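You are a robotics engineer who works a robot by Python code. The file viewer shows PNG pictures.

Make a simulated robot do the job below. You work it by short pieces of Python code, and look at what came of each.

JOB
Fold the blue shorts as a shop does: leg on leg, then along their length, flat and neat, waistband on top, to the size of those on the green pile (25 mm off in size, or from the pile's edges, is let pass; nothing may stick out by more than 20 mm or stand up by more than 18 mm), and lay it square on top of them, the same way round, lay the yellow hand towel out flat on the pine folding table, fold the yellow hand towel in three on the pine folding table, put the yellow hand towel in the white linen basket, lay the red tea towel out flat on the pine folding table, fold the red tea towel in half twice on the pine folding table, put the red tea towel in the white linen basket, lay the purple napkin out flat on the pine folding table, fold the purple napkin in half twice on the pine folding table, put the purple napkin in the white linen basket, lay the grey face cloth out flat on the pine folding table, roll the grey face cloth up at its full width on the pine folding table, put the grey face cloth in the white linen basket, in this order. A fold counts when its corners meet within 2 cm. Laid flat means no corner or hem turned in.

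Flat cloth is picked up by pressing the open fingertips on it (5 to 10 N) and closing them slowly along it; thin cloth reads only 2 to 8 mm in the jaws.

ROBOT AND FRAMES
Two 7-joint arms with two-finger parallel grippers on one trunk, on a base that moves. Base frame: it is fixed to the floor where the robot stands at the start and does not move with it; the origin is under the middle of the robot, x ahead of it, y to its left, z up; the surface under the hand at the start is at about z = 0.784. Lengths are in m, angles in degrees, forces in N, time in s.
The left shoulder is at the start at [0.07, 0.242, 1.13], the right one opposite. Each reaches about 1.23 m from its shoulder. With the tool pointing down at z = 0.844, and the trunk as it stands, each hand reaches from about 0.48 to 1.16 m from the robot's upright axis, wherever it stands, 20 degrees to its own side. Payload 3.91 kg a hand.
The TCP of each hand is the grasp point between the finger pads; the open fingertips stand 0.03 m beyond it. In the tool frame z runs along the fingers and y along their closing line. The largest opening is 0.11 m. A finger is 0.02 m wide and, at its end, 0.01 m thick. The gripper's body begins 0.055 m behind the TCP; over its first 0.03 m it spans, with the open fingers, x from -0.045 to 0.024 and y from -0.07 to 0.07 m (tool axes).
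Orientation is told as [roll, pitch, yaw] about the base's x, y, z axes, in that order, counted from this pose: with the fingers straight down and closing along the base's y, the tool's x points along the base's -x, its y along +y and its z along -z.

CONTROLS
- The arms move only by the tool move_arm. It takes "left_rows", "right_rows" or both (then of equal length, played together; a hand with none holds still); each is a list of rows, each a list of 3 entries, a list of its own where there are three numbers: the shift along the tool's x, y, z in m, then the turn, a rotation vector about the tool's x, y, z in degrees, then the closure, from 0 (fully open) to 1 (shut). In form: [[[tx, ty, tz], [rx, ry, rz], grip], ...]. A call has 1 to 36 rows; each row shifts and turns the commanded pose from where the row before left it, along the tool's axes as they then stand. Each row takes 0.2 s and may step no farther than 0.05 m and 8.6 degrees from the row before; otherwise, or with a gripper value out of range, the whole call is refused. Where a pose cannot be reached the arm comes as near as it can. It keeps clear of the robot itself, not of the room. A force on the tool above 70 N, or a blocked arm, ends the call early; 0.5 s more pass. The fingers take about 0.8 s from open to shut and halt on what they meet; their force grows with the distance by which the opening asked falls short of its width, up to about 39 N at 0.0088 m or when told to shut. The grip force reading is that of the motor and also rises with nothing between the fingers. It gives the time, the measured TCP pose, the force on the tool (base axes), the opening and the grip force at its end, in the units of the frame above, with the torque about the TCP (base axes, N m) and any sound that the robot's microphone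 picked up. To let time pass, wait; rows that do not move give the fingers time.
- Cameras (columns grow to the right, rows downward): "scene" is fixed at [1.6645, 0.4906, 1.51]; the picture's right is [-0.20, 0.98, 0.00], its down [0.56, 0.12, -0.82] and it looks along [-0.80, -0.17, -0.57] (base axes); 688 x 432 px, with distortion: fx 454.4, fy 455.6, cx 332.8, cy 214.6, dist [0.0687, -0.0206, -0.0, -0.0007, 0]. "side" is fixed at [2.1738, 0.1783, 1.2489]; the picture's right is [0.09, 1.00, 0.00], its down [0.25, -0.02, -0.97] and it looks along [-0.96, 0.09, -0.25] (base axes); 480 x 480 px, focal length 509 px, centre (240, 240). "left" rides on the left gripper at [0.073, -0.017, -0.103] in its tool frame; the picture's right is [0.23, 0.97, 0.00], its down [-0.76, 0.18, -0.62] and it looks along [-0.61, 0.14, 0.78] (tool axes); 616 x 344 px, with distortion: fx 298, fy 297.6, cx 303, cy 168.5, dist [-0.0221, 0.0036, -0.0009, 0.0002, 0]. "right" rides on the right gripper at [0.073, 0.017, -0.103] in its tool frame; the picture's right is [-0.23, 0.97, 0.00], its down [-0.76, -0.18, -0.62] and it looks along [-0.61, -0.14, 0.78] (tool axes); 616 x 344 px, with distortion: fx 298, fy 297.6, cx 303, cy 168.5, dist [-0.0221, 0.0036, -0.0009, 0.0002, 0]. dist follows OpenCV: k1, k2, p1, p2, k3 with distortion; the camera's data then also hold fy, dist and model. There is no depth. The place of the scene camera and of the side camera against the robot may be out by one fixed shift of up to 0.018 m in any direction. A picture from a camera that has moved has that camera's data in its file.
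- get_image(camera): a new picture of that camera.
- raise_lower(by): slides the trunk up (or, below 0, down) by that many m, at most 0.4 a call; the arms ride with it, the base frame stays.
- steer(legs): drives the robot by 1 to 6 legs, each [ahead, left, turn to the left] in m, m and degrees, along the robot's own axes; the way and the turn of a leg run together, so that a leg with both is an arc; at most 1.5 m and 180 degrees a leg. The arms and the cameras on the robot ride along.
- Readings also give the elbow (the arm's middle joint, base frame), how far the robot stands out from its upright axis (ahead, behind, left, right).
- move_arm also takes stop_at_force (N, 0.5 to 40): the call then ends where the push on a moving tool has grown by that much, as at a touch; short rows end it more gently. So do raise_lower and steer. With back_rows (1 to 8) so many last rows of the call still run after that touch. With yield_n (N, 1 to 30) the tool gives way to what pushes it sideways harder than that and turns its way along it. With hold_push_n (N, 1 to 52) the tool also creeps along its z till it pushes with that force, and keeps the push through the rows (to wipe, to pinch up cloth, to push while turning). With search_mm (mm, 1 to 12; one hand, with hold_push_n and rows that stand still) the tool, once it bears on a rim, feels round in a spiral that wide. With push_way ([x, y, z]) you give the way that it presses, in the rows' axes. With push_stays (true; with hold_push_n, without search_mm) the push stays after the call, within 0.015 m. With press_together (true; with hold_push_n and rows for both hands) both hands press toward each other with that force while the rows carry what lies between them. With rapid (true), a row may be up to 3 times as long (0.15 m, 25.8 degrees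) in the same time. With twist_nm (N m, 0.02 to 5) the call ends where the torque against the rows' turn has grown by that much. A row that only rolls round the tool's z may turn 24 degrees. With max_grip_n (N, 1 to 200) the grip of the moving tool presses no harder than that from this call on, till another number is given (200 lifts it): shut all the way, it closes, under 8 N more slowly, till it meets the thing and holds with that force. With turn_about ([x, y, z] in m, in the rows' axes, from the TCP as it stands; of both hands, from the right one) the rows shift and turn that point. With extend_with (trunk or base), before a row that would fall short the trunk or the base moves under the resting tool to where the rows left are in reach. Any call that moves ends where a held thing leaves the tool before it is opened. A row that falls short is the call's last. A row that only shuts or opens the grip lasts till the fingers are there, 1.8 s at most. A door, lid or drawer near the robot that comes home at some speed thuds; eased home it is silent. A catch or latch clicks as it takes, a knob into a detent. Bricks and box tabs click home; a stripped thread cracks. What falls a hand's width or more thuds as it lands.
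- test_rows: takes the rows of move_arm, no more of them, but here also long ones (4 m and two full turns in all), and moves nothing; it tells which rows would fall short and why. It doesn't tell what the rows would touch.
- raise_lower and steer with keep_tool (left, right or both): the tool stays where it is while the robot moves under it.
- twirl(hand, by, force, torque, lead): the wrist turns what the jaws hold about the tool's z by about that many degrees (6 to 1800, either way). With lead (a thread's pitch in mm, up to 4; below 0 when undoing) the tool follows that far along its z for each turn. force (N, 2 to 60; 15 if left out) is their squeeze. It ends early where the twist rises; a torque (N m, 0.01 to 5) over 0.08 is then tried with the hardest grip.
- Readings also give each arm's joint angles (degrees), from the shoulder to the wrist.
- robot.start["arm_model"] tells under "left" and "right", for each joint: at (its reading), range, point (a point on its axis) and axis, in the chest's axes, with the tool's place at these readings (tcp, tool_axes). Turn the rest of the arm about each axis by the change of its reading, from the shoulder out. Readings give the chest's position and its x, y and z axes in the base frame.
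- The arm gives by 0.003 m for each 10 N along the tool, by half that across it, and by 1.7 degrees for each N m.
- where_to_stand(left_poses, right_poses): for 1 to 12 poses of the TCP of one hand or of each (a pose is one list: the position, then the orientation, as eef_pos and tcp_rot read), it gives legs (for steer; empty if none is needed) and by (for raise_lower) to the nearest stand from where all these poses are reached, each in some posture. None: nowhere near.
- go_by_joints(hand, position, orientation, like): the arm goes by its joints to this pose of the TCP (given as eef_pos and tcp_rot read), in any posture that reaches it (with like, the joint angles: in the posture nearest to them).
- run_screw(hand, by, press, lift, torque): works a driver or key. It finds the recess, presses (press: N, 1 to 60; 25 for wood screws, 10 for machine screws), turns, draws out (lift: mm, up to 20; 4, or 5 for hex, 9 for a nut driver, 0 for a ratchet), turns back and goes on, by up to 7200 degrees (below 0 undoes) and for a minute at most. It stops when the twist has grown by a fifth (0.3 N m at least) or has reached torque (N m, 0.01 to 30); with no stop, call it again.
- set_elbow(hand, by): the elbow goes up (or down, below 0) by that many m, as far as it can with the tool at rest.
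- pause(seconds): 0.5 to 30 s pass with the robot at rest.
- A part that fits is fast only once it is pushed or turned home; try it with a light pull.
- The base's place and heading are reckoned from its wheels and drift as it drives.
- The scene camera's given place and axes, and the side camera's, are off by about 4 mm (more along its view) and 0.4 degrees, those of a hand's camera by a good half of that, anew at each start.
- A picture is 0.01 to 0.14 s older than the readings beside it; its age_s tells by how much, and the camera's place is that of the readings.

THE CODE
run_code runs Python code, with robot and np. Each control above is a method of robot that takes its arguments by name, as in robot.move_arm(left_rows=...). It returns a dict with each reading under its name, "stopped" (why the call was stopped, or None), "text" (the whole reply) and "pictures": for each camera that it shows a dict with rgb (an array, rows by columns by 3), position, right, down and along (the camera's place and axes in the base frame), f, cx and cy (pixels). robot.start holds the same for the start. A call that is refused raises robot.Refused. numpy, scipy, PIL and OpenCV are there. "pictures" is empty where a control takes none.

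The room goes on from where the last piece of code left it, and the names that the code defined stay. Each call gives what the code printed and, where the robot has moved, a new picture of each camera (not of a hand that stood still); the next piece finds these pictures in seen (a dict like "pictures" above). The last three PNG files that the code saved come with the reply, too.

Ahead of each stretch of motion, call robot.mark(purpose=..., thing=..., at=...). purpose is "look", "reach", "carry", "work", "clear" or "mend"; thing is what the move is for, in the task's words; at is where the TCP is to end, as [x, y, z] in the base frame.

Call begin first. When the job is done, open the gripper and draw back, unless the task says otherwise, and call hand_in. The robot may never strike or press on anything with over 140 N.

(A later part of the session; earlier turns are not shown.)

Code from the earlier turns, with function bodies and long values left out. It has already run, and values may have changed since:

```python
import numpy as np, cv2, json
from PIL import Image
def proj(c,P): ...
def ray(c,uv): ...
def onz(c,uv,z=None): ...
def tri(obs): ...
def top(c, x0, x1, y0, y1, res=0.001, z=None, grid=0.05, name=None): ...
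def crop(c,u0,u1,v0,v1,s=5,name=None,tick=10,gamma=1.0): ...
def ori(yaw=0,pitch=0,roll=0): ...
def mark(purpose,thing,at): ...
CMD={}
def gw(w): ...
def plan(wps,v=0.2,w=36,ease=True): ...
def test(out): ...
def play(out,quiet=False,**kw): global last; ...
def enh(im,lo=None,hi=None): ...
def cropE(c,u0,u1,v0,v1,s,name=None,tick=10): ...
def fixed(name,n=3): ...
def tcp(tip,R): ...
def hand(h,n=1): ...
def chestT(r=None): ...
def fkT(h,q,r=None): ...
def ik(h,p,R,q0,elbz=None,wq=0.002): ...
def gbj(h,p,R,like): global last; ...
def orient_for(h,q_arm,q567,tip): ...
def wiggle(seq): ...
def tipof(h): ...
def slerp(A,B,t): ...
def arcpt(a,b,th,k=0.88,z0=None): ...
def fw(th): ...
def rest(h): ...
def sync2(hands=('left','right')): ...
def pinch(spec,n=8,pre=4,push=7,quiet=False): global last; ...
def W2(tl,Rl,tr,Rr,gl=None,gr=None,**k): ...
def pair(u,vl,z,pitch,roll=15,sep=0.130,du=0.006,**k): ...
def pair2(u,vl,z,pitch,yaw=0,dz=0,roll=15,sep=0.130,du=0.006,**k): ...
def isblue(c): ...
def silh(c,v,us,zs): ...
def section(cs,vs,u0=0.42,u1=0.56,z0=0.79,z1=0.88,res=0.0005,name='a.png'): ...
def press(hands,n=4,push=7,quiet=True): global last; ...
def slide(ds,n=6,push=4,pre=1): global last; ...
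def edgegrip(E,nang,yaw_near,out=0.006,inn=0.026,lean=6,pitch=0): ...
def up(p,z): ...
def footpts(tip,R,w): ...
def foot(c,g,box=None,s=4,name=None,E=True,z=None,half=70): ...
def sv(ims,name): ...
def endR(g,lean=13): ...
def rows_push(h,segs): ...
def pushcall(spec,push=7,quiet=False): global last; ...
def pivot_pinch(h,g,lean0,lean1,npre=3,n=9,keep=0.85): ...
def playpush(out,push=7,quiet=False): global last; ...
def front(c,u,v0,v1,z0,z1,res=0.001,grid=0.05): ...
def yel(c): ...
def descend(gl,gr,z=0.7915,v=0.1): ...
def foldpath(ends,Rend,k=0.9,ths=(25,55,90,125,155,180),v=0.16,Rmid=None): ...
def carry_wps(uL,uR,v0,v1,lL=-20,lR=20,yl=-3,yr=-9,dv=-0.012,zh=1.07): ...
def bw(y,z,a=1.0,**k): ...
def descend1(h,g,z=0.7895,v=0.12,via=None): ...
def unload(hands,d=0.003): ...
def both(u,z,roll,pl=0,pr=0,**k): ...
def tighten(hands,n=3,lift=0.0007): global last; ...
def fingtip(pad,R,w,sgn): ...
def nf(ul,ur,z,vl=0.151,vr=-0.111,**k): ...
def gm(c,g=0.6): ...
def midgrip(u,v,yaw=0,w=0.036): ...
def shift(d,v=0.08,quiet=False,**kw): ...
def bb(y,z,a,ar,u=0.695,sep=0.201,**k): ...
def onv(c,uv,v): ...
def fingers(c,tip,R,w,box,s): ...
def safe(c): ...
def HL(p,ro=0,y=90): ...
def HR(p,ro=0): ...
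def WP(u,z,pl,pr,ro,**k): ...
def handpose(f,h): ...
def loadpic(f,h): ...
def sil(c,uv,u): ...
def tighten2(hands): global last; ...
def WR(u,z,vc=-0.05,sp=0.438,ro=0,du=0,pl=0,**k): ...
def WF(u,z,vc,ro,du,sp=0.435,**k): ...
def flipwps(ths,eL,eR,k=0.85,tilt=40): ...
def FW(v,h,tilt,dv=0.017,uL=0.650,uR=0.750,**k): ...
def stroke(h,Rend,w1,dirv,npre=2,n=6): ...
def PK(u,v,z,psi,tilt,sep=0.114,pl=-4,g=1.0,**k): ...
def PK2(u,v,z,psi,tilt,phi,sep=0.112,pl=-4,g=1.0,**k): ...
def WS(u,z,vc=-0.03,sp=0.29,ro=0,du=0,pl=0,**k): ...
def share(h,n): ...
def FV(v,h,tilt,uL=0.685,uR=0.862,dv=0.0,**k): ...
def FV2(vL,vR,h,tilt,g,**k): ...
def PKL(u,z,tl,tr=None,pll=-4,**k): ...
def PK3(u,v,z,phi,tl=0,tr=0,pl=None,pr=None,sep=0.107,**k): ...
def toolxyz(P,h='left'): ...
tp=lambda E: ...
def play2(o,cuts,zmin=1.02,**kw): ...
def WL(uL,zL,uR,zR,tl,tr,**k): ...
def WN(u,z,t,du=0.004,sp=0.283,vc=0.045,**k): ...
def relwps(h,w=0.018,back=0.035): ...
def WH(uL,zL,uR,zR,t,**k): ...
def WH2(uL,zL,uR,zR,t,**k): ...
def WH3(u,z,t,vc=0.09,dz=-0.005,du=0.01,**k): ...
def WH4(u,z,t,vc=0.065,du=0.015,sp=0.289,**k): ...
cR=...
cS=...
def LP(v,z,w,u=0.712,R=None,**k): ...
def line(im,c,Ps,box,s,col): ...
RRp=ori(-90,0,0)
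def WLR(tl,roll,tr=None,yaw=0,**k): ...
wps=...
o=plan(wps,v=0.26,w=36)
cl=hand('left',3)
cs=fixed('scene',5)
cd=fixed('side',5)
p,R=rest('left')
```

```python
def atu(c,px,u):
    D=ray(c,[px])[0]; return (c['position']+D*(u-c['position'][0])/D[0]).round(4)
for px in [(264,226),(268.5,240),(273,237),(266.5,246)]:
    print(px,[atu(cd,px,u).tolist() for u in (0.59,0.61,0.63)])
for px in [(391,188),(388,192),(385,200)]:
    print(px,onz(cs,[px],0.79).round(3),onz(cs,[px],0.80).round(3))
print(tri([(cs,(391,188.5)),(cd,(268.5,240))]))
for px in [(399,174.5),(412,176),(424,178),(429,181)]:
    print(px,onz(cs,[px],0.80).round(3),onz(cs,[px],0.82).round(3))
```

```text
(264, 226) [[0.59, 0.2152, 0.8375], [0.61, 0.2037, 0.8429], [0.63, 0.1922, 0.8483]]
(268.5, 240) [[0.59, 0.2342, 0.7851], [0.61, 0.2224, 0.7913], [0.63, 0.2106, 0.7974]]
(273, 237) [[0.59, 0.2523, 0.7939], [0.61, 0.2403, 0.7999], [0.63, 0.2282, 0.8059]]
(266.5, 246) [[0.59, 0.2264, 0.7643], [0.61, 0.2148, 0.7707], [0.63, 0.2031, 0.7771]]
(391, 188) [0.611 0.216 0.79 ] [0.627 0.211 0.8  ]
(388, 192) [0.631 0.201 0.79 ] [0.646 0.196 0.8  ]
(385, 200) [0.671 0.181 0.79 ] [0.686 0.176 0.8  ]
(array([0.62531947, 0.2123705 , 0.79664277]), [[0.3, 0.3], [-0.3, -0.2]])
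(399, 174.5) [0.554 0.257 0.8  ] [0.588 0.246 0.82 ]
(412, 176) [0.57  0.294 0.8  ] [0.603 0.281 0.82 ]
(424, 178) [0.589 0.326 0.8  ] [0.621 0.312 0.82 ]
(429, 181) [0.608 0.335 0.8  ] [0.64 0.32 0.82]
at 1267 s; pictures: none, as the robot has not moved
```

```python
names=[k for k,v in list(globals().items()) if isinstance(v,dict) and 'rgb' in v and 'position' in v]
for k in names:
    c=globals()[k]
    try:
        im=c['rgb'].astype(int); m=((im[...,2]>im[...,1]+15)&(im[...,0]>im[...,1]+10))
        print(k,c['rgb'].shape,np.round(c['position'],2),m.sum())
    except Exception as e: print(k,e)
import os,glob
print(sorted([(os.path.getmtime(f),f) for f in glob.glob('*.png')])[-20:])
```

```text
sc (432, 688, 3) [ 1.72 -0.16  1.5 ] 2912
sd (480, 480, 3) [ 2.08 -0.64  1.24] 1351
S (432, 688, 3) [ 1.72 -0.16  1.5 ] 2901
L1 (344, 616, 3) [0.58 0.31 1.11] 2230
S1 (432, 688, 3) [ 1.73 -0.16  1.51] 2910
D1 (480, 480, 3) [ 2.08 -0.64  1.25] 1345
Sc (432, 688, 3) [ 1.72 -0.16  1.5 ] 2910
Dc (480, 480, 3) [ 2.08 -0.64  1.24] 1345
L2 (344, 616, 3) [0.7  0.15 1.  ] 0
S2 (432, 688, 3) [ 1.72 -0.16  1.5 ] 2917
D2 (480, 480, 3) [ 2.08 -0.64  1.24] 1347
S3 (432, 688, 3) [ 1.72 -0.16  1.5 ] 2905
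D3 (480, 480, 3) [ 2.08 -0.64  1.24] 1343
R3 (344, 616, 3) [ 0.49 -0.24  1.06] 1311
R4 (344, 616, 3) [ 0.67 -0.09  0.97] 142
S4 (432, 688, 3) [ 1.72 -0.16  1.5 ] 2922
D4 (480, 480, 3) [ 2.08 -0.64  1.24] 1345
R5 (344, 616, 3) [0.69 0.   0.96] 147
S5 (432, 688, 3) [ 1.72 -0.16  1.5 ] 2916
D5 (480, 480, 3) [ 2.08 -0.64  1.24] 1348
S6 (432, 688, 3) [ 1.72 -0.16  1.5 ] 2917
D6 (480, 480, 3) [ 2.08 -0.64  1.24] 1350
L6 (344, 616, 3) [0.59 0.49 1.06] 1503
S7 (432, 688, 3) [ 1.72 -0.16  1.5 ] 2926
D7 (480, 480, 3) [ 2.08 -0.64  1.24] 1344
L7 (344, 616, 3) [0.67 0.38 0.99] 0
R7 (344, 616, 3) [ 0.61 -0.02  1.5 ] 968
cc (344, 616, 3) [ 0.49 -0.28  1.16] 0
L7c (344, 616, 3) [0.68 0.38 0.99] 0
R7c (344, 616, 3) [ 0.62 -0.02  1.5 ] 968
L8 (344, 616, 3) [0.71 0.24 0.99] 2
S9 (432, 688, 3) [ 1.72 -0.16  1.5 ] 2921
D9 (480, 480, 3) [ 2.08 -0.64  1.24] 1349
S10 (432, 688, 3) [ 1.72 -0.16  1.5 ] 2853
R10 (344, 616, 3) [0.39 0.27 0.96] 0
R11 (344, 616, 3) [0.39 0.26 0.92] 0
L12 (344, 616, 3) [ 0.83 -0.05  1.09] 5298
R12 (344, 616, 3) [ 0.39 -0.06  1.18] 0
S12 (432, 688, 3) [ 1.72 -0.16  1.5 ] 2920
S13 (432, 688, 3) [ 1.72 -0.16  1.5 ] 2907
L13 (344, 616, 3) [0.76 0.01 1.1 ] 3997
R13 (344, 616, 3) [ 0.49 -0.31  1.09] 0
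D13 (480, 480, 3) [ 2.08 -0.64  1.24] 1347
S14 (432, 688, 3) [ 1.72 -0.16  1.5 ] 2913
D14 (480, 480, 3) [ 2.08 -0.64  1.24] 1341
S15 (432, 688, 3) [ 1.72 -0.16  1.5 ] 2917
D15 (480, 480, 3) [ 2.08 -0.64  1.24] 1343
L15 (344, 616, 3) [ 0.49 -0.28  1.11] 0
R15 (344, 616, 3) [ 0.51 -0.62  1.11] 0
L16 (344, 616, 3) [ 0.41 -0.45  0.96] 0
R16 (344, 616, 3) [ 0.47 -0.58  1.13] 0
S16 (432, 688, 3) [ 1.72 -0.16  1.5 ] 2914
S17 (432, 688, 3) [ 1.72 -0.16  1.5 ] 2813
D17 (480, 480, 3) [ 2.08 -0.64  1.24] 1299
L17 (344, 616, 3) [0.91 0.16 1.14] 0
R17 (344, 616, 3) [ 0.8  -0.11  1.14] 2034
L18 (344, 616, 3) [1.15 0.12 0.99] 0
R18 (344, 616, 3) [0.96 0.03 1.01] 0
L19 (344, 616, 3) [1.15 0.07 0.93] 0
R19 (344, 616, 3) [0.94 0.03 0.97] 0
S19 (432, 688, 3) [ 1.72 -0.16  1.5 ] 2906
D19 (480, 480, 3) [ 2.08 -0.64  1.24] 1343
S20 (432, 688, 3) [ 1.72 -0.16  1.5 ] 2914
D20 (480, 480, 3) [ 2.08 -0.64  1.24] 1355
L21 (344, 616, 3) [0.76 0.36 1.03] 19822
R21 (344, 616, 3) [ 0.71 -0.15  1.  ] 0
S21 (432, 688, 3) [ 1.72 -0.16  1.5 ] 2909
D21 (480, 480, 3) [ 2.08 -0.64  1.24] 1357
L22 (344, 616, 3) [0.95 0.23 1.  ] 0
R22 (344, 616, 3) [ 0.98 -0.05  1.  ] 0
S22 (432, 688, 3) [ 1.72 -0.16  1.5 ] 2761
S23 (432, 688, 3) [ 1.72 -0.16  1.5 ] 2919
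L23 (344, 616, 3) [0.48 0.33 0.99] 0
R23 (344, 616, 3) [0.71 0.25 0.99] 1353
L24 (344, 616, 3) [ 0.47 -0.03  1.01] 0
R24 (344, 616, 3) [ 0.7  -0.    1.01] 4280
S24 (432, 688, 3) [ 1.72 -0.16  1.5 ] 2917
D24 (480, 480, 3) [ 2.08 -0.64  1.24] 1347
S25 (432, 688, 3) [ 1.72 -0.16  1.5 ] 2920
D25 (480, 480, 3) [ 2.08 -0.64  1.24] 1348
L26 (344, 616, 3) [ 0.75 -0.44  1.09] 0
R26 (344, 616, 3) [ 0.96 -0.47  1.1 ] 0
S26 (432, 688, 3) [ 1.72 -0.16  1.5 ] 2921
D26 (480, 480, 3) [ 2.08 -0.64  1.24] 1345
L27 (344, 616, 3) [0.89 0.41 1.07] 11827
R27 (344, 616, 3) [0.92 0.17 1.06] 0
S27 (432, 688, 3) [ 1.72 -0.16  1.5 ] 2885
D27 (480, 480, 3) [ 2.08 -0.64  1.24] 1337
R28 (344, 616, 3) [0.96 0.13 0.92] 0
L28 (344, 616, 3) [0.9  0.29 0.92] 9218
S29 (432, 688, 3) [ 1.72 -0.16  1.5 ] 2916
D29 (480, 480, 3) [ 2.08 -0.64  1.24] 550
S30 (432, 688, 3) [ 1.72 -0.16  1.5 ] 2909
L30 (344, 616, 3) [0.49 0.26 0.97] 0
R30 (344, 616, 3) [ 0.52 -0.03  0.97] 0
S31 (432, 688, 3) [ 1.72 -0.16  1.5 ] 2780
L31 (344, 616, 3) [0.96 0.23 0.98] 0
R31 (344, 616, 3) [ 1.01 -0.05  0.97] 0
D31 (480, 480, 3) [ 2.08 -0.64  1.24] 1239
L32 (344, 616, 3) [0.69 0.   0.92] 541
R32 (344, 616, 3) [0.98 0.08 0.92] 0
S32 (432, 688, 3) [ 1.72 -0.16  1.5 ] 2907
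S33 (432, 688, 3) [ 1.72 -0.16  1.5 ] 2902
D33 (480, 480, 3) [ 2.08 -0.64  1.24] 1353
S34 (432, 688, 3) [ 1.72 -0.16  1.5 ] 2918
D34 (480, 480, 3) [ 2.08 -0.64  1.24] 1358
S35 (432, 688, 3) [ 1.72 -0.16  1.5 ] 2912
D35 (480, 480, 3) [ 2.08 -0.64  1.24] 1357
S36 (432, 688, 3) [ 1.72 -0.16  1.5 ] 2910
D36 (480, 480, 3) [ 2.08 -0.64  1.24] 1354
L37 (344, 616, 3) [ 0.58 -0.24  1.02] 0
S37 (432, 688, 3) [ 1.72 -0.16  1.5 ] 2911
D37 (480, 480, 3) [ 2.08 -0.64  1.24] 1356
L38 (344, 616, 3) [ 0.66 -0.48  1.09] 9
S38 (432, 688, 3) [ 1.72 -0.16  1.5 ] 2901
D38 (480, 480, 3) [ 2.08 -0.64  1.24] 1349
hl (344, 616, 3) [0.8  0.1  0.97] 2262
hr (344, 616, 3) [ 0.82 -0.17  0.97] 0
G1 (344, 616, 3) [ 0.99 -0.26  1.4 ] 0
Lr1 (344, 616, 3) [ 0.83 -0.11  1.09] 0
Lr2 (344, 616, 3) [0.79 0.07 1.07] 0
S40 (432, 688, 3) [ 1.72 -0.16  1.5 ] 2916
D40 (480, 480, 3) [ 2.08 -0.64  1.24] 1353
cL (344, 616, 3) [0.64 0.65 0.82] 3659
cR (344, 616, 3) [0.73 0.27 0.92] 32193
Lc (344, 616, 3) [ 0.77 -0.34  0.95] 0
Rc (344, 616, 3) [ 0.94 -0.58  0.99] 0
Sd (480, 480, 3) [ 2.08 -0.64  1.24] 1354
Rc0 (344, 616, 3) [ 0.94 -0.14  0.96] 0
cS (432, 688, 3) [ 1.72 -0.16  1.5 ] 2244
cD (480, 480, 3) [ 2.08 -0.64  1.24] 932
cR0 (344, 616, 3) [ 0.97 -0.55  0.95] 0
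cS2 (432, 688, 3) [ 1.72 -0.16  1.5 ] 2630
cs (432, 688, 3) [ 1.72 -0.16  1.5 ] 1422
cd (480, 480, 3) [ 2.08 -0.64  1.24] 557
cl (344, 616, 3) [0.63 0.12 0.93] 10603
cr (344, 616, 3) [ 0.6  -0.38  1.13] 0
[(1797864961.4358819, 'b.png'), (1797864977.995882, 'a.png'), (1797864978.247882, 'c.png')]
at 1267 s; pictures: none, as the robot has not moved
```

```python
sv([crop(cR,0,616,0,344,2,tick=20,gamma=0.6)],'a.png')
sv([crop(cS,370,450,170,225,12,gamma=0.6)],'b.png')
print(proj(cR,[(0.62,0.21,0.79),(0.66,0.18,0.79),(0.744,0.173,0.786)]))
```

```text
[[111.4244368  137.18080523]
 [208.09363191 167.7041351 ]
 [360.49817819 144.85084061]]
at 1267 s; pictures: a.png, b.png
```

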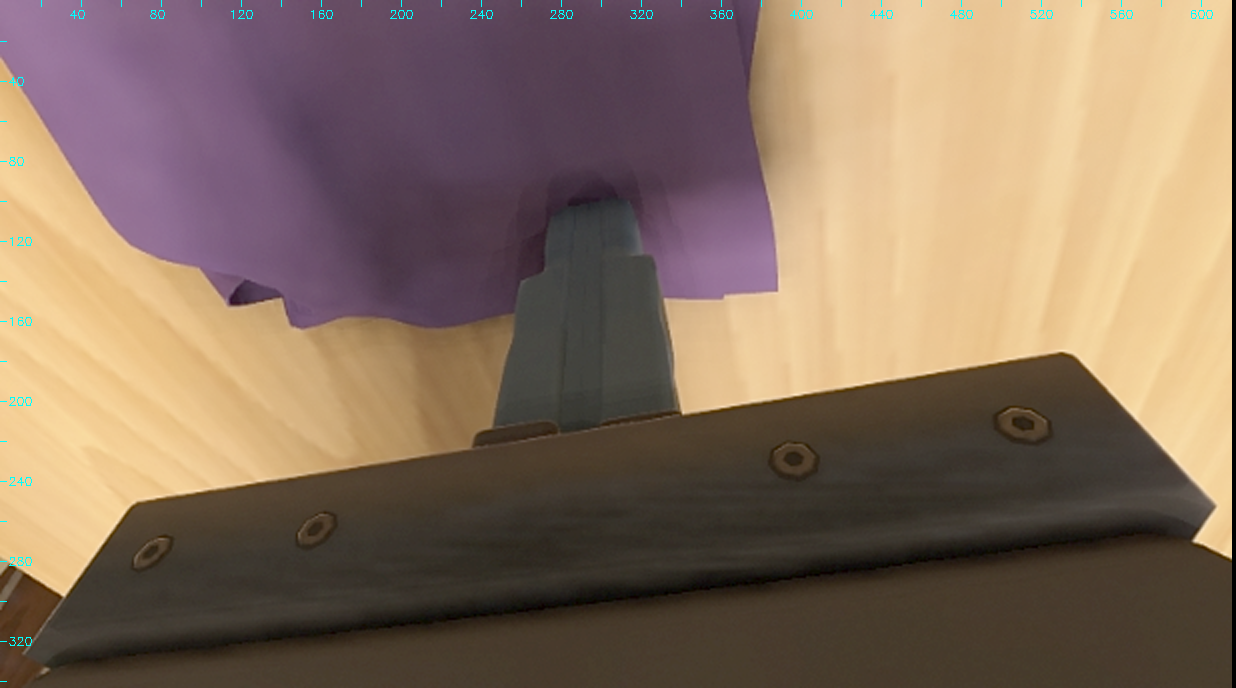

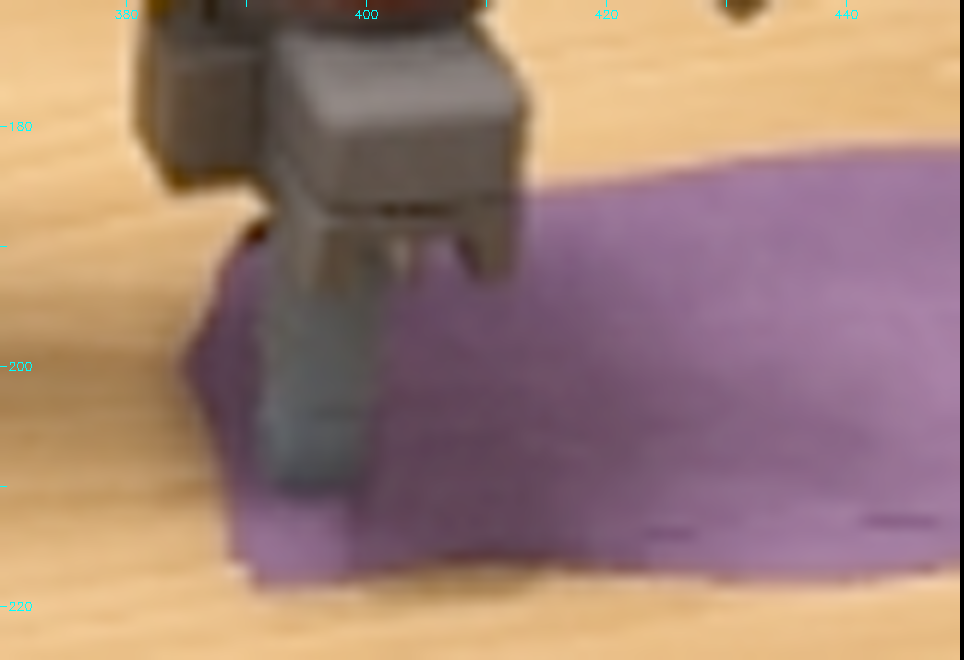

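```python
wps=[WLR((0.695,0.206,0.815),44,yaw=-2),WLR((0.693,0.200,0.804),46,yaw=-3)]
o=plan(wps,v=0.05,w=20)
print(len(o['left']),test(o))
mark('work','purple napkin',o['left'][-1][0])
r=play(o)
cl=hand('left',3); cs=fixed('scene',5); cd=fixed('side',5)
sv([crop(cl,100,420,0,260,4,tick=10,gamma=0.6)],'b.png'); sv([crop(cs,360,460,160,235,12,gamma=0.6)],'a.png'); sv([crop(cd,245,335,215,265,12,gamma=0.6)],'c.png')
```

```text
6 every row is in reach
t 1268.6 stopped: None
L [0.6943 0.1774 0.8221] ypr [-2.9  0.3 46.5] F [-0.7  0.1  0. ] w 0.0028 g 12.6 q [76, 34, -111, 97, 56, -107, 67] elb [0.5  0.44 1.18]
R [ 0.5817 -0.4495  1.0286] ypr [-90.1   0.2   0.1] F [-0.1  0.6  0.1] w 0.0 g 24.4 q [108, 69, -122, 124, -93, 74, -36] elb [ 0.27 -0.81  1.36]
chest [-0.024 -0.08   1.309]
  > left joints allow a turn about the tool's z of: [250.0, -110.0]
  > stops so far: 2
  ! off left [ 0.0025 -0.001  -0.0027] 0.6
at 1269 s; pictures: scene, left, side, b.png, a.png, c.png
```

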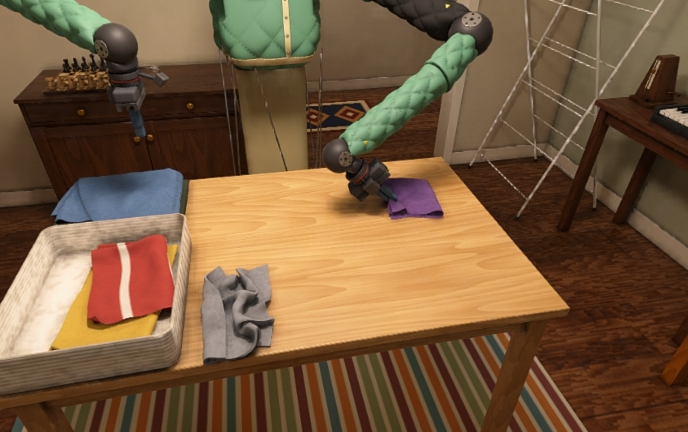

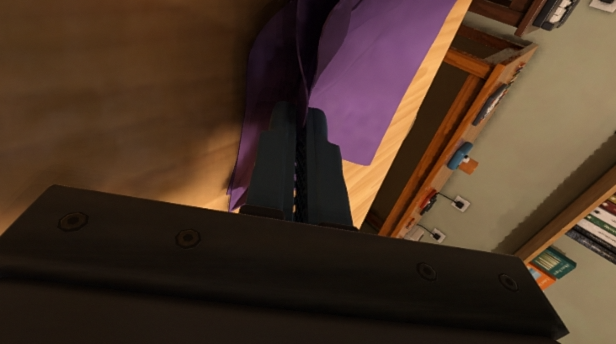

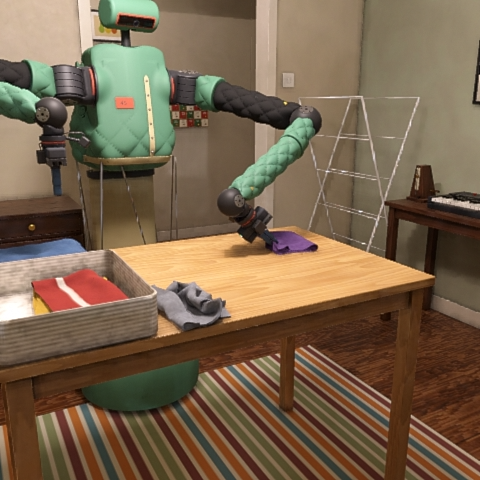

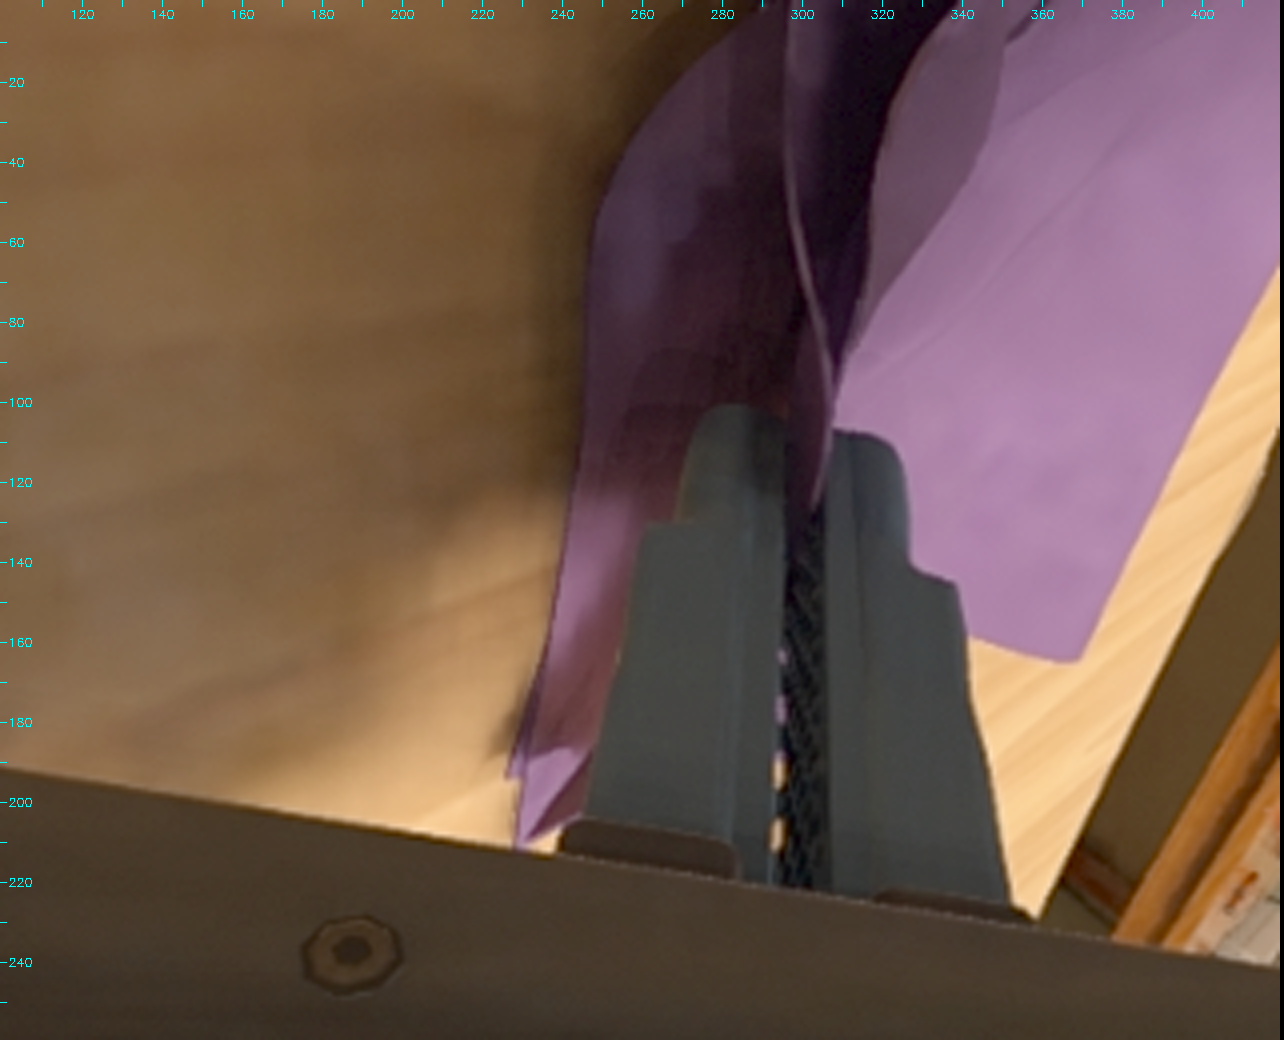

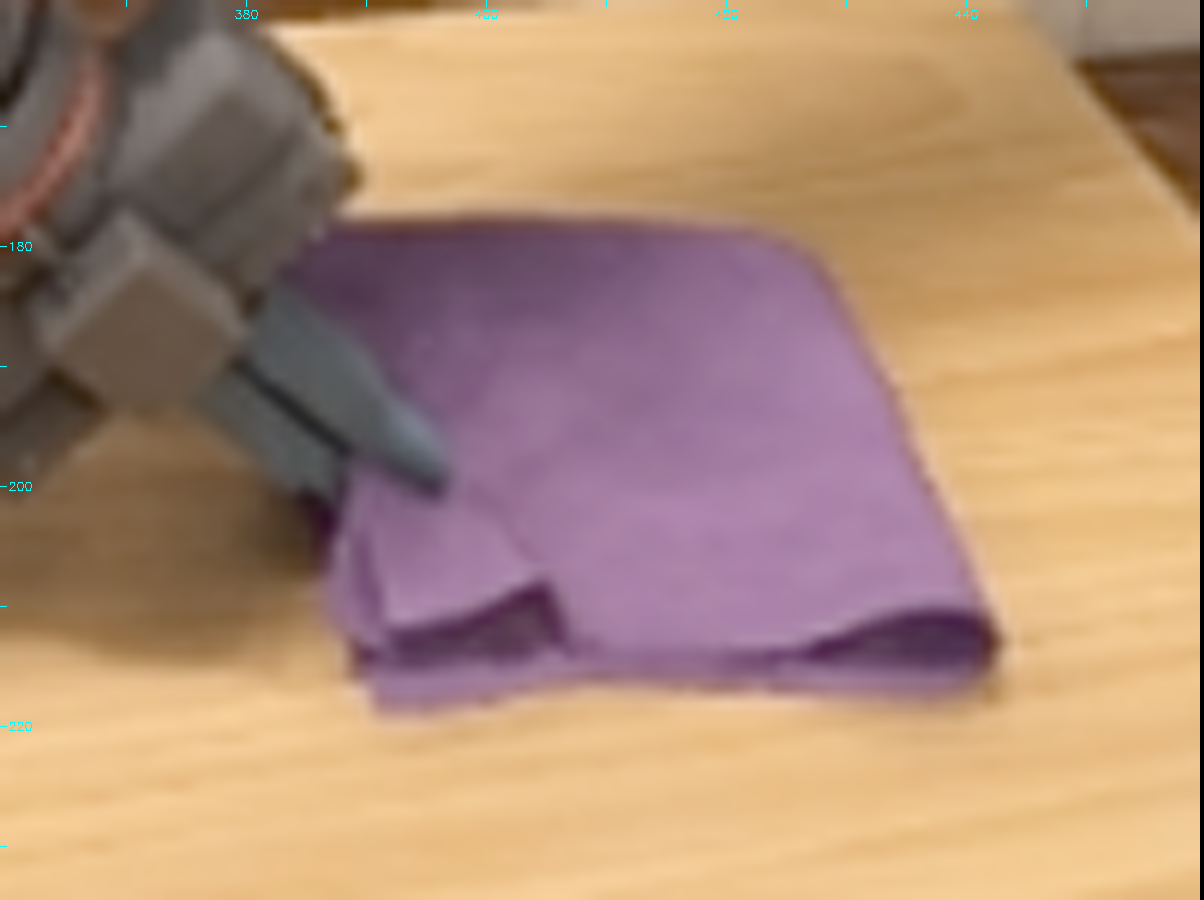

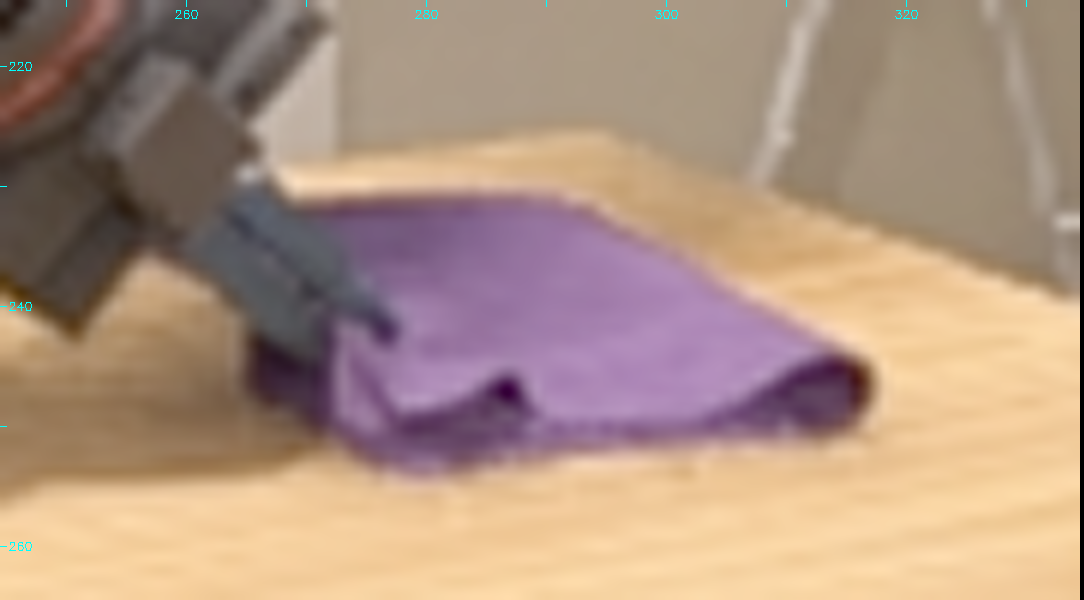

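```python
print('inner top',tri([(cl,(230.5,209)),(cs,(390.8,214.5))]))
print('outer top',tri([(cd,(277.5,249)),(cs,(391.8,211.8))]))
print('TR',onz(cs,[(391,218.7)],0.787),'BR',onz(cs,[(388.7,215.7)],0.786),onz(cl,[(226,194)],0.786))
```

```text
inner top (array([0.75013919, 0.17219564, 0.79259895]), [[5.5, -0.6], [-1.0, 0.7]])
outer top (array([0.74164406, 0.17934857, 0.79753215]), [[0.2, 0.1], [-0.2, -0.1]])
TR [0.75917277 0.17328468 0.787     ] BR [0.74304989 0.17153987 0.786     ] [0.74201159 0.16960226 0.786     ]
at 1269 s; pictures: none, as the robot has not moved
```

```python
t1,t2,R=relwps('left',0.018,0.04)
Rh=ori(88,0,0)
o1=plan([dict(left=(tcp(t1,R),R,gw(0.018)),n=3)],v=0.05)
CM=dict(CMD); CMD['left']=list(o1['left'][-1])
o2=plan([dict(left=(tcp(t2,R),R,None),v=0.06),dict(left=(tcp((0.685,0.155,0.85),ori(10,0,32)),ori(10,0,32),gw(0.03))),dict(left=(tcp((0.682,0.215,0.875),Rh),Rh,gw(0.06)))],v=0.15,w=40)
CMD.update(CM)
o={'left':o1['left']+o2['left']}
print(len(o['left']),test(o))
```

```text
22 every row is in reach
at 1269 s; pictures: scene, side
```

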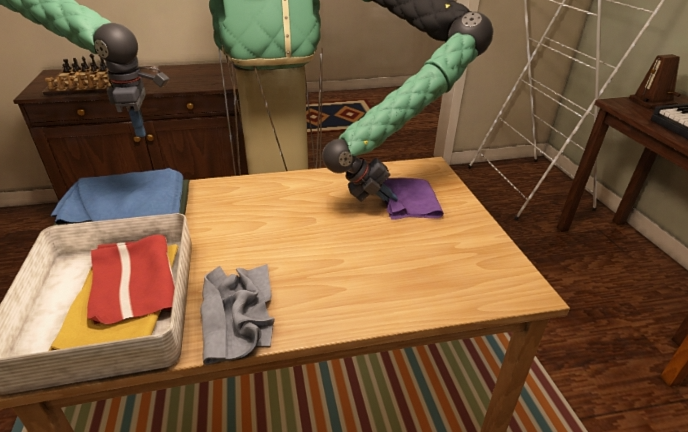

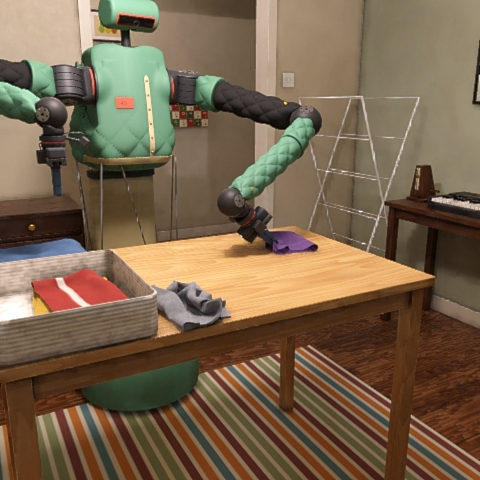

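```python
mark('clear','purple napkin',o['left'][-1][0])
r=play({'left':o1['left']+[o1['left'][-1]]},quiet=True,max_grip_n=200); print(r['left_grip_width'],r['stopped'])
r=play(o2)
cl=hand('left',3); cs=fixed('scene',5); cd=fixed('side',5)
sv([crop(cl,0,616,0,344,2,tick=20,gamma=0.7)],'b.png'); sv([crop(cs,360,460,160,235,12,gamma=0.6)],'a.png'); sv([crop(cd,245,335,215,265,12,gamma=0.6)],'c.png')
```

```text
0.0178 None
t 1275.1 stopped: None
L [0.6846 0.2149 0.9038] ypr [88.3 -0.6  0.4] F [0.1 0.1 0.9] w 0.0593 g 0.1 q [69, 55, -88, 107, 74, -80, 142] elb [0.37 0.59 1.19]
R [ 0.5808 -0.4488  1.0291] ypr [-90.    0.2   0.1] F [-0.4 -0.   1. ] w 0.0 g 23.6 q [108, 69, -122, 124, -93, 74, -36] elb [ 0.28 -0.81  1.36]
chest [-0.024 -0.078  1.31 ]
  > left joints allow a turn about the tool's z of: [310.0, -30.0]
  > stops so far: 2
  ! off left [ 0.0026 -0.0001 -0.0012] 0.8
at 1275 s; pictures: scene, left, side, b.png, a.png, c.png
```

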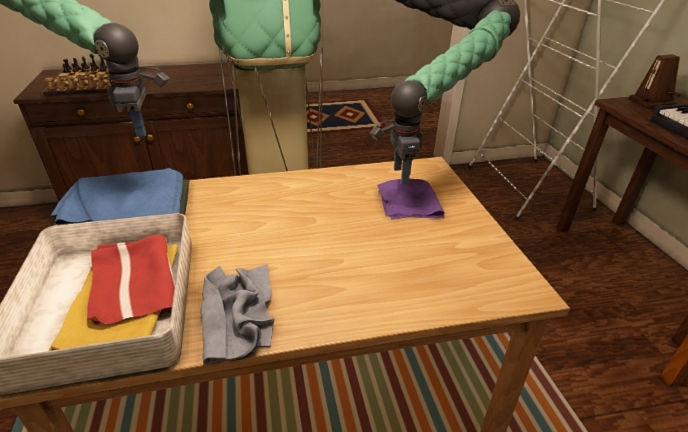

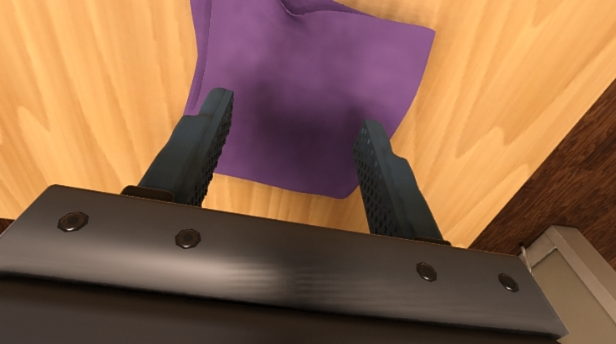

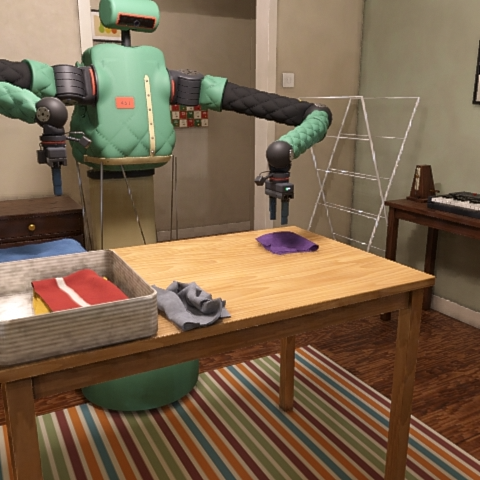

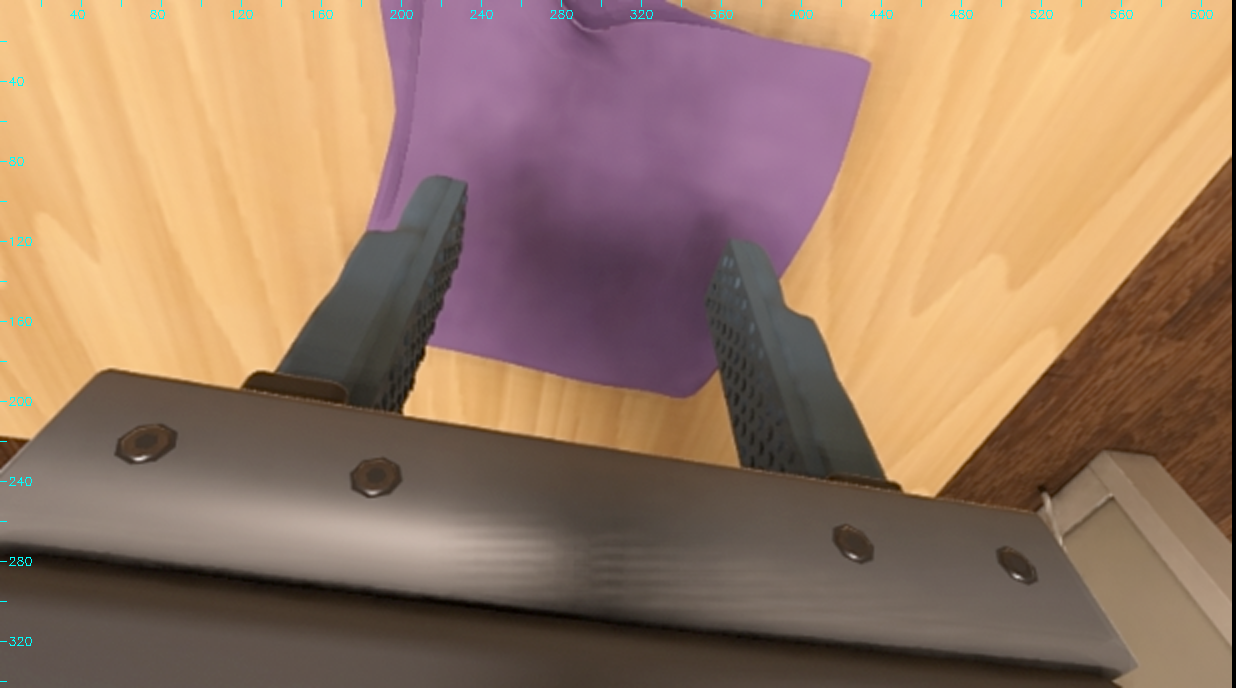

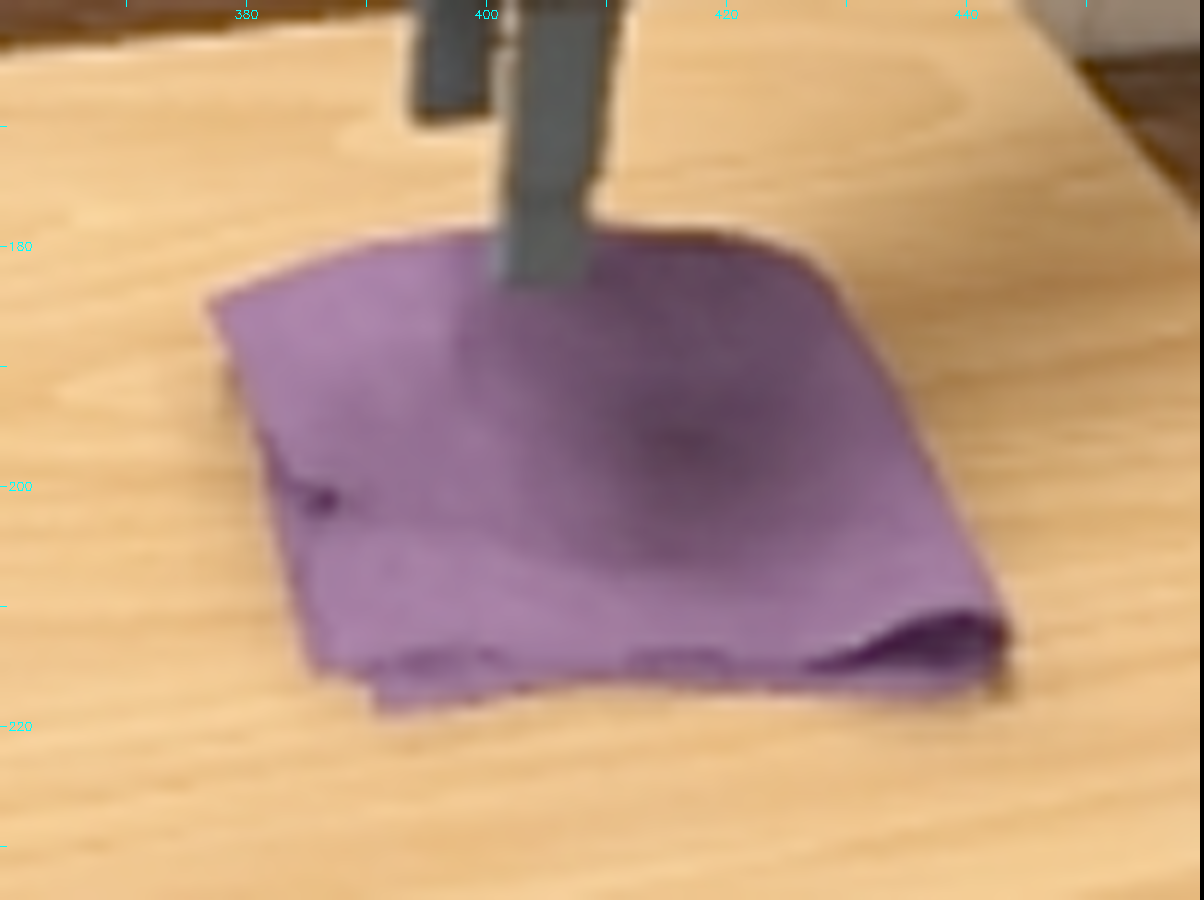

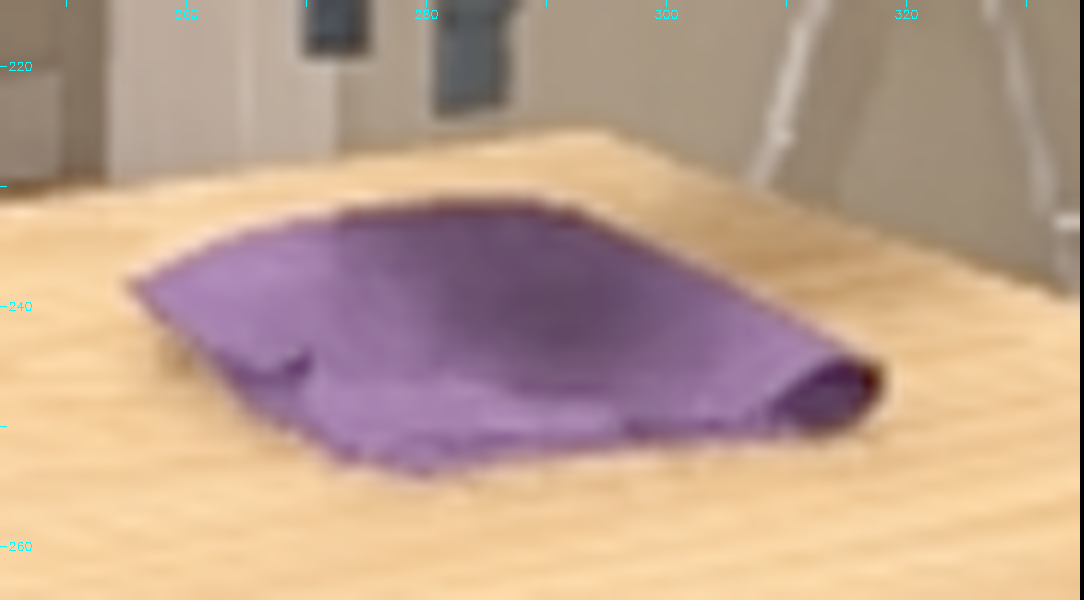

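```python
cs=fixed('scene',12); cd=fixed('side',12)
sv([cropE(cs,378,408,200,224,32,tick=2)],'a.png'); sv([cropE(cd,264,294,240,260,32,tick=2)],'c.png')
print('near top',tri([(cs,(376.5,185)),(cd,(255,238.3)),(cl,(434,31))]))
print('far top',tri([(cs,(385.5,215.3)),(cd,(272.5,252.8))]), onz(cs,[(385.5,215.3)],0.787), onz(cs,[(385.5,215.3)],0.791))
im=top(cl,0.58,0.80,0.14,0.36,res=0.0003,z=0.79,grid=0.02); Image.fromarray(enh(im)).save('b.png')
```

```text
near top (array([0.60195882, 0.17280157, 0.80075507]), [[-0.2, -0.3], [-0.2, 0.2], [-2.0, 1.5]])
far top (array([0.73894639, 0.16291427, 0.7862387 ]), [[-0.2, -0.2], [0.2, 0.1]]) [0.74102418 0.16297112 0.787     ] [0.74649693 0.16115176 0.791     ]
at 1275 s; pictures: a.png, c.png, b.png
```

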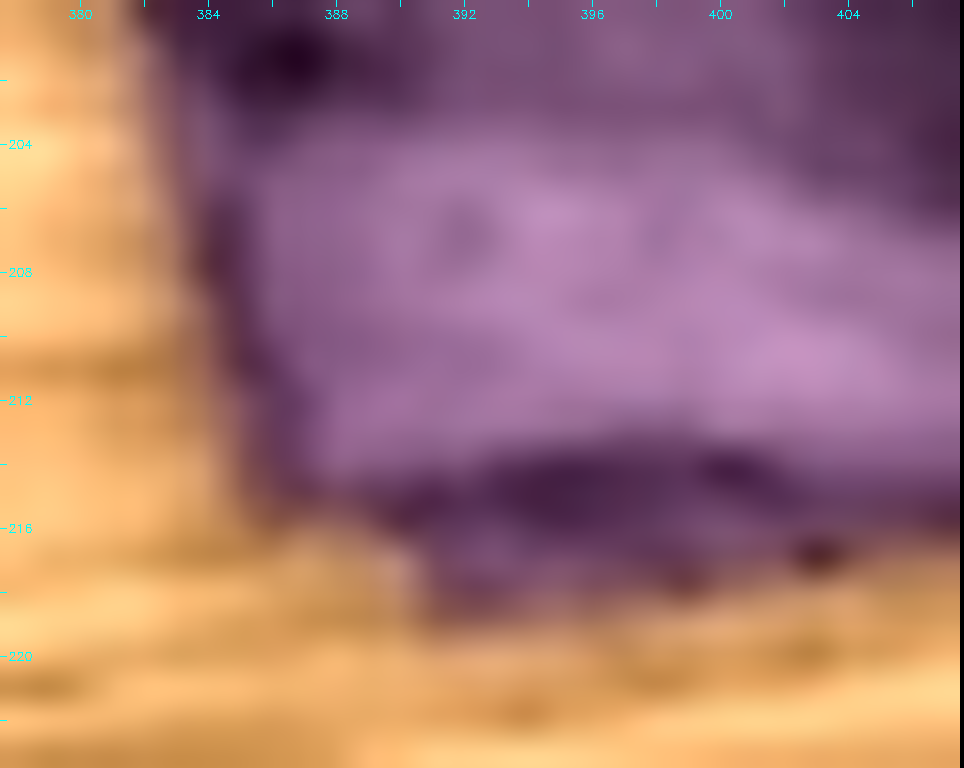

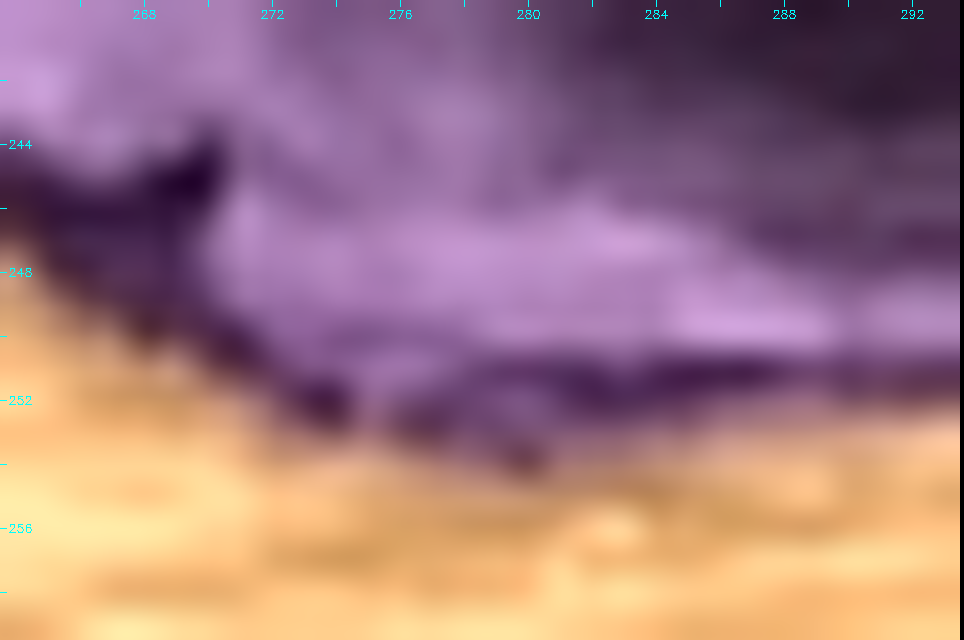

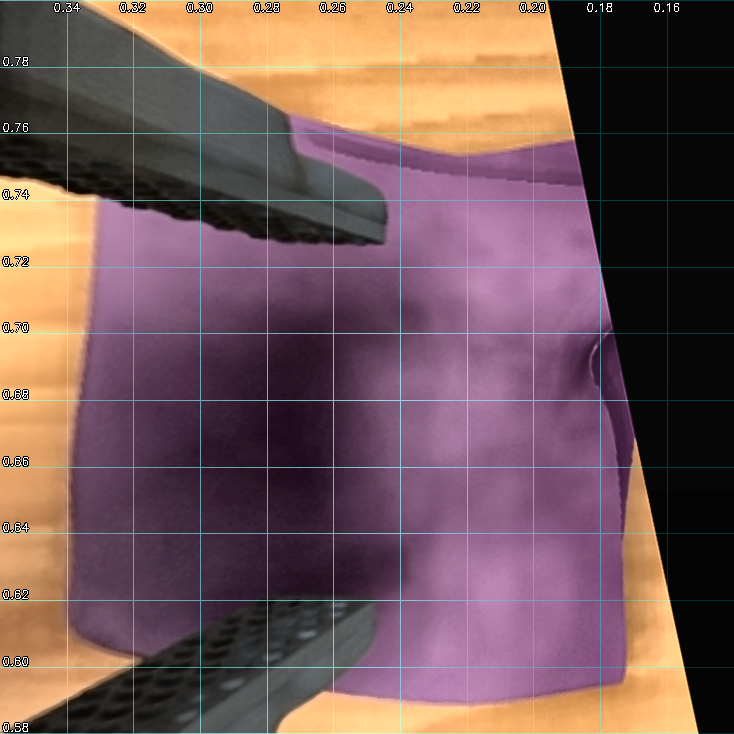

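```python
RN=ori(108,10,0); print(RN.round(3))
tN=np.array([0.736,0.166,0.825])
o=plan([dict(left=(tcp(tN,RN),RN,gw(0.035)))],v=0.1,w=25)
print(len(o['left']),test(o))
mark('mend','purple napkin',o['left'][-1][0])
r=play(o)
cl=hand('left',5)
sv([crop(cl,150,450,0,220,4,tick=10,gamma=0.7)],'b.png')
im=top(cl,0.64,0.80,0.12,0.26,res=0.0002,z=0.787,grid=0.01); Image.fromarray(enh(im)).save('a.png')
```

```text
[[ 0.304 -0.951  0.054]
 [-0.937 -0.309 -0.165]
 [ 0.174  0.    -0.985]]
6 every row is in reach
t 1277.1 stopped: None
L [0.7356 0.1701 0.8528] ypr [108.    9.4   0.2] F [ 0.3 -0.2  0.4] w 0.0347 g 0.1 q [64, 49, -84, 99, 75, -70, 157] elb [0.4  0.55 1.15]
R [ 0.5807 -0.4492  1.029 ] ypr [-90.1   0.2   0.1] F [-0.1  0.2 -0.2] w 0.0 g 23.9 q [107, 69, -122, 124, -94, 74, -36] elb [ 0.27 -0.81  1.36]
chest [-0.022 -0.079  1.312]
  > left joints allow a turn about the tool's z of: [330.0, -10.0]
  > stops so far: 2
at 1277 s; pictures: scene, left, side, b.png, a.png
```

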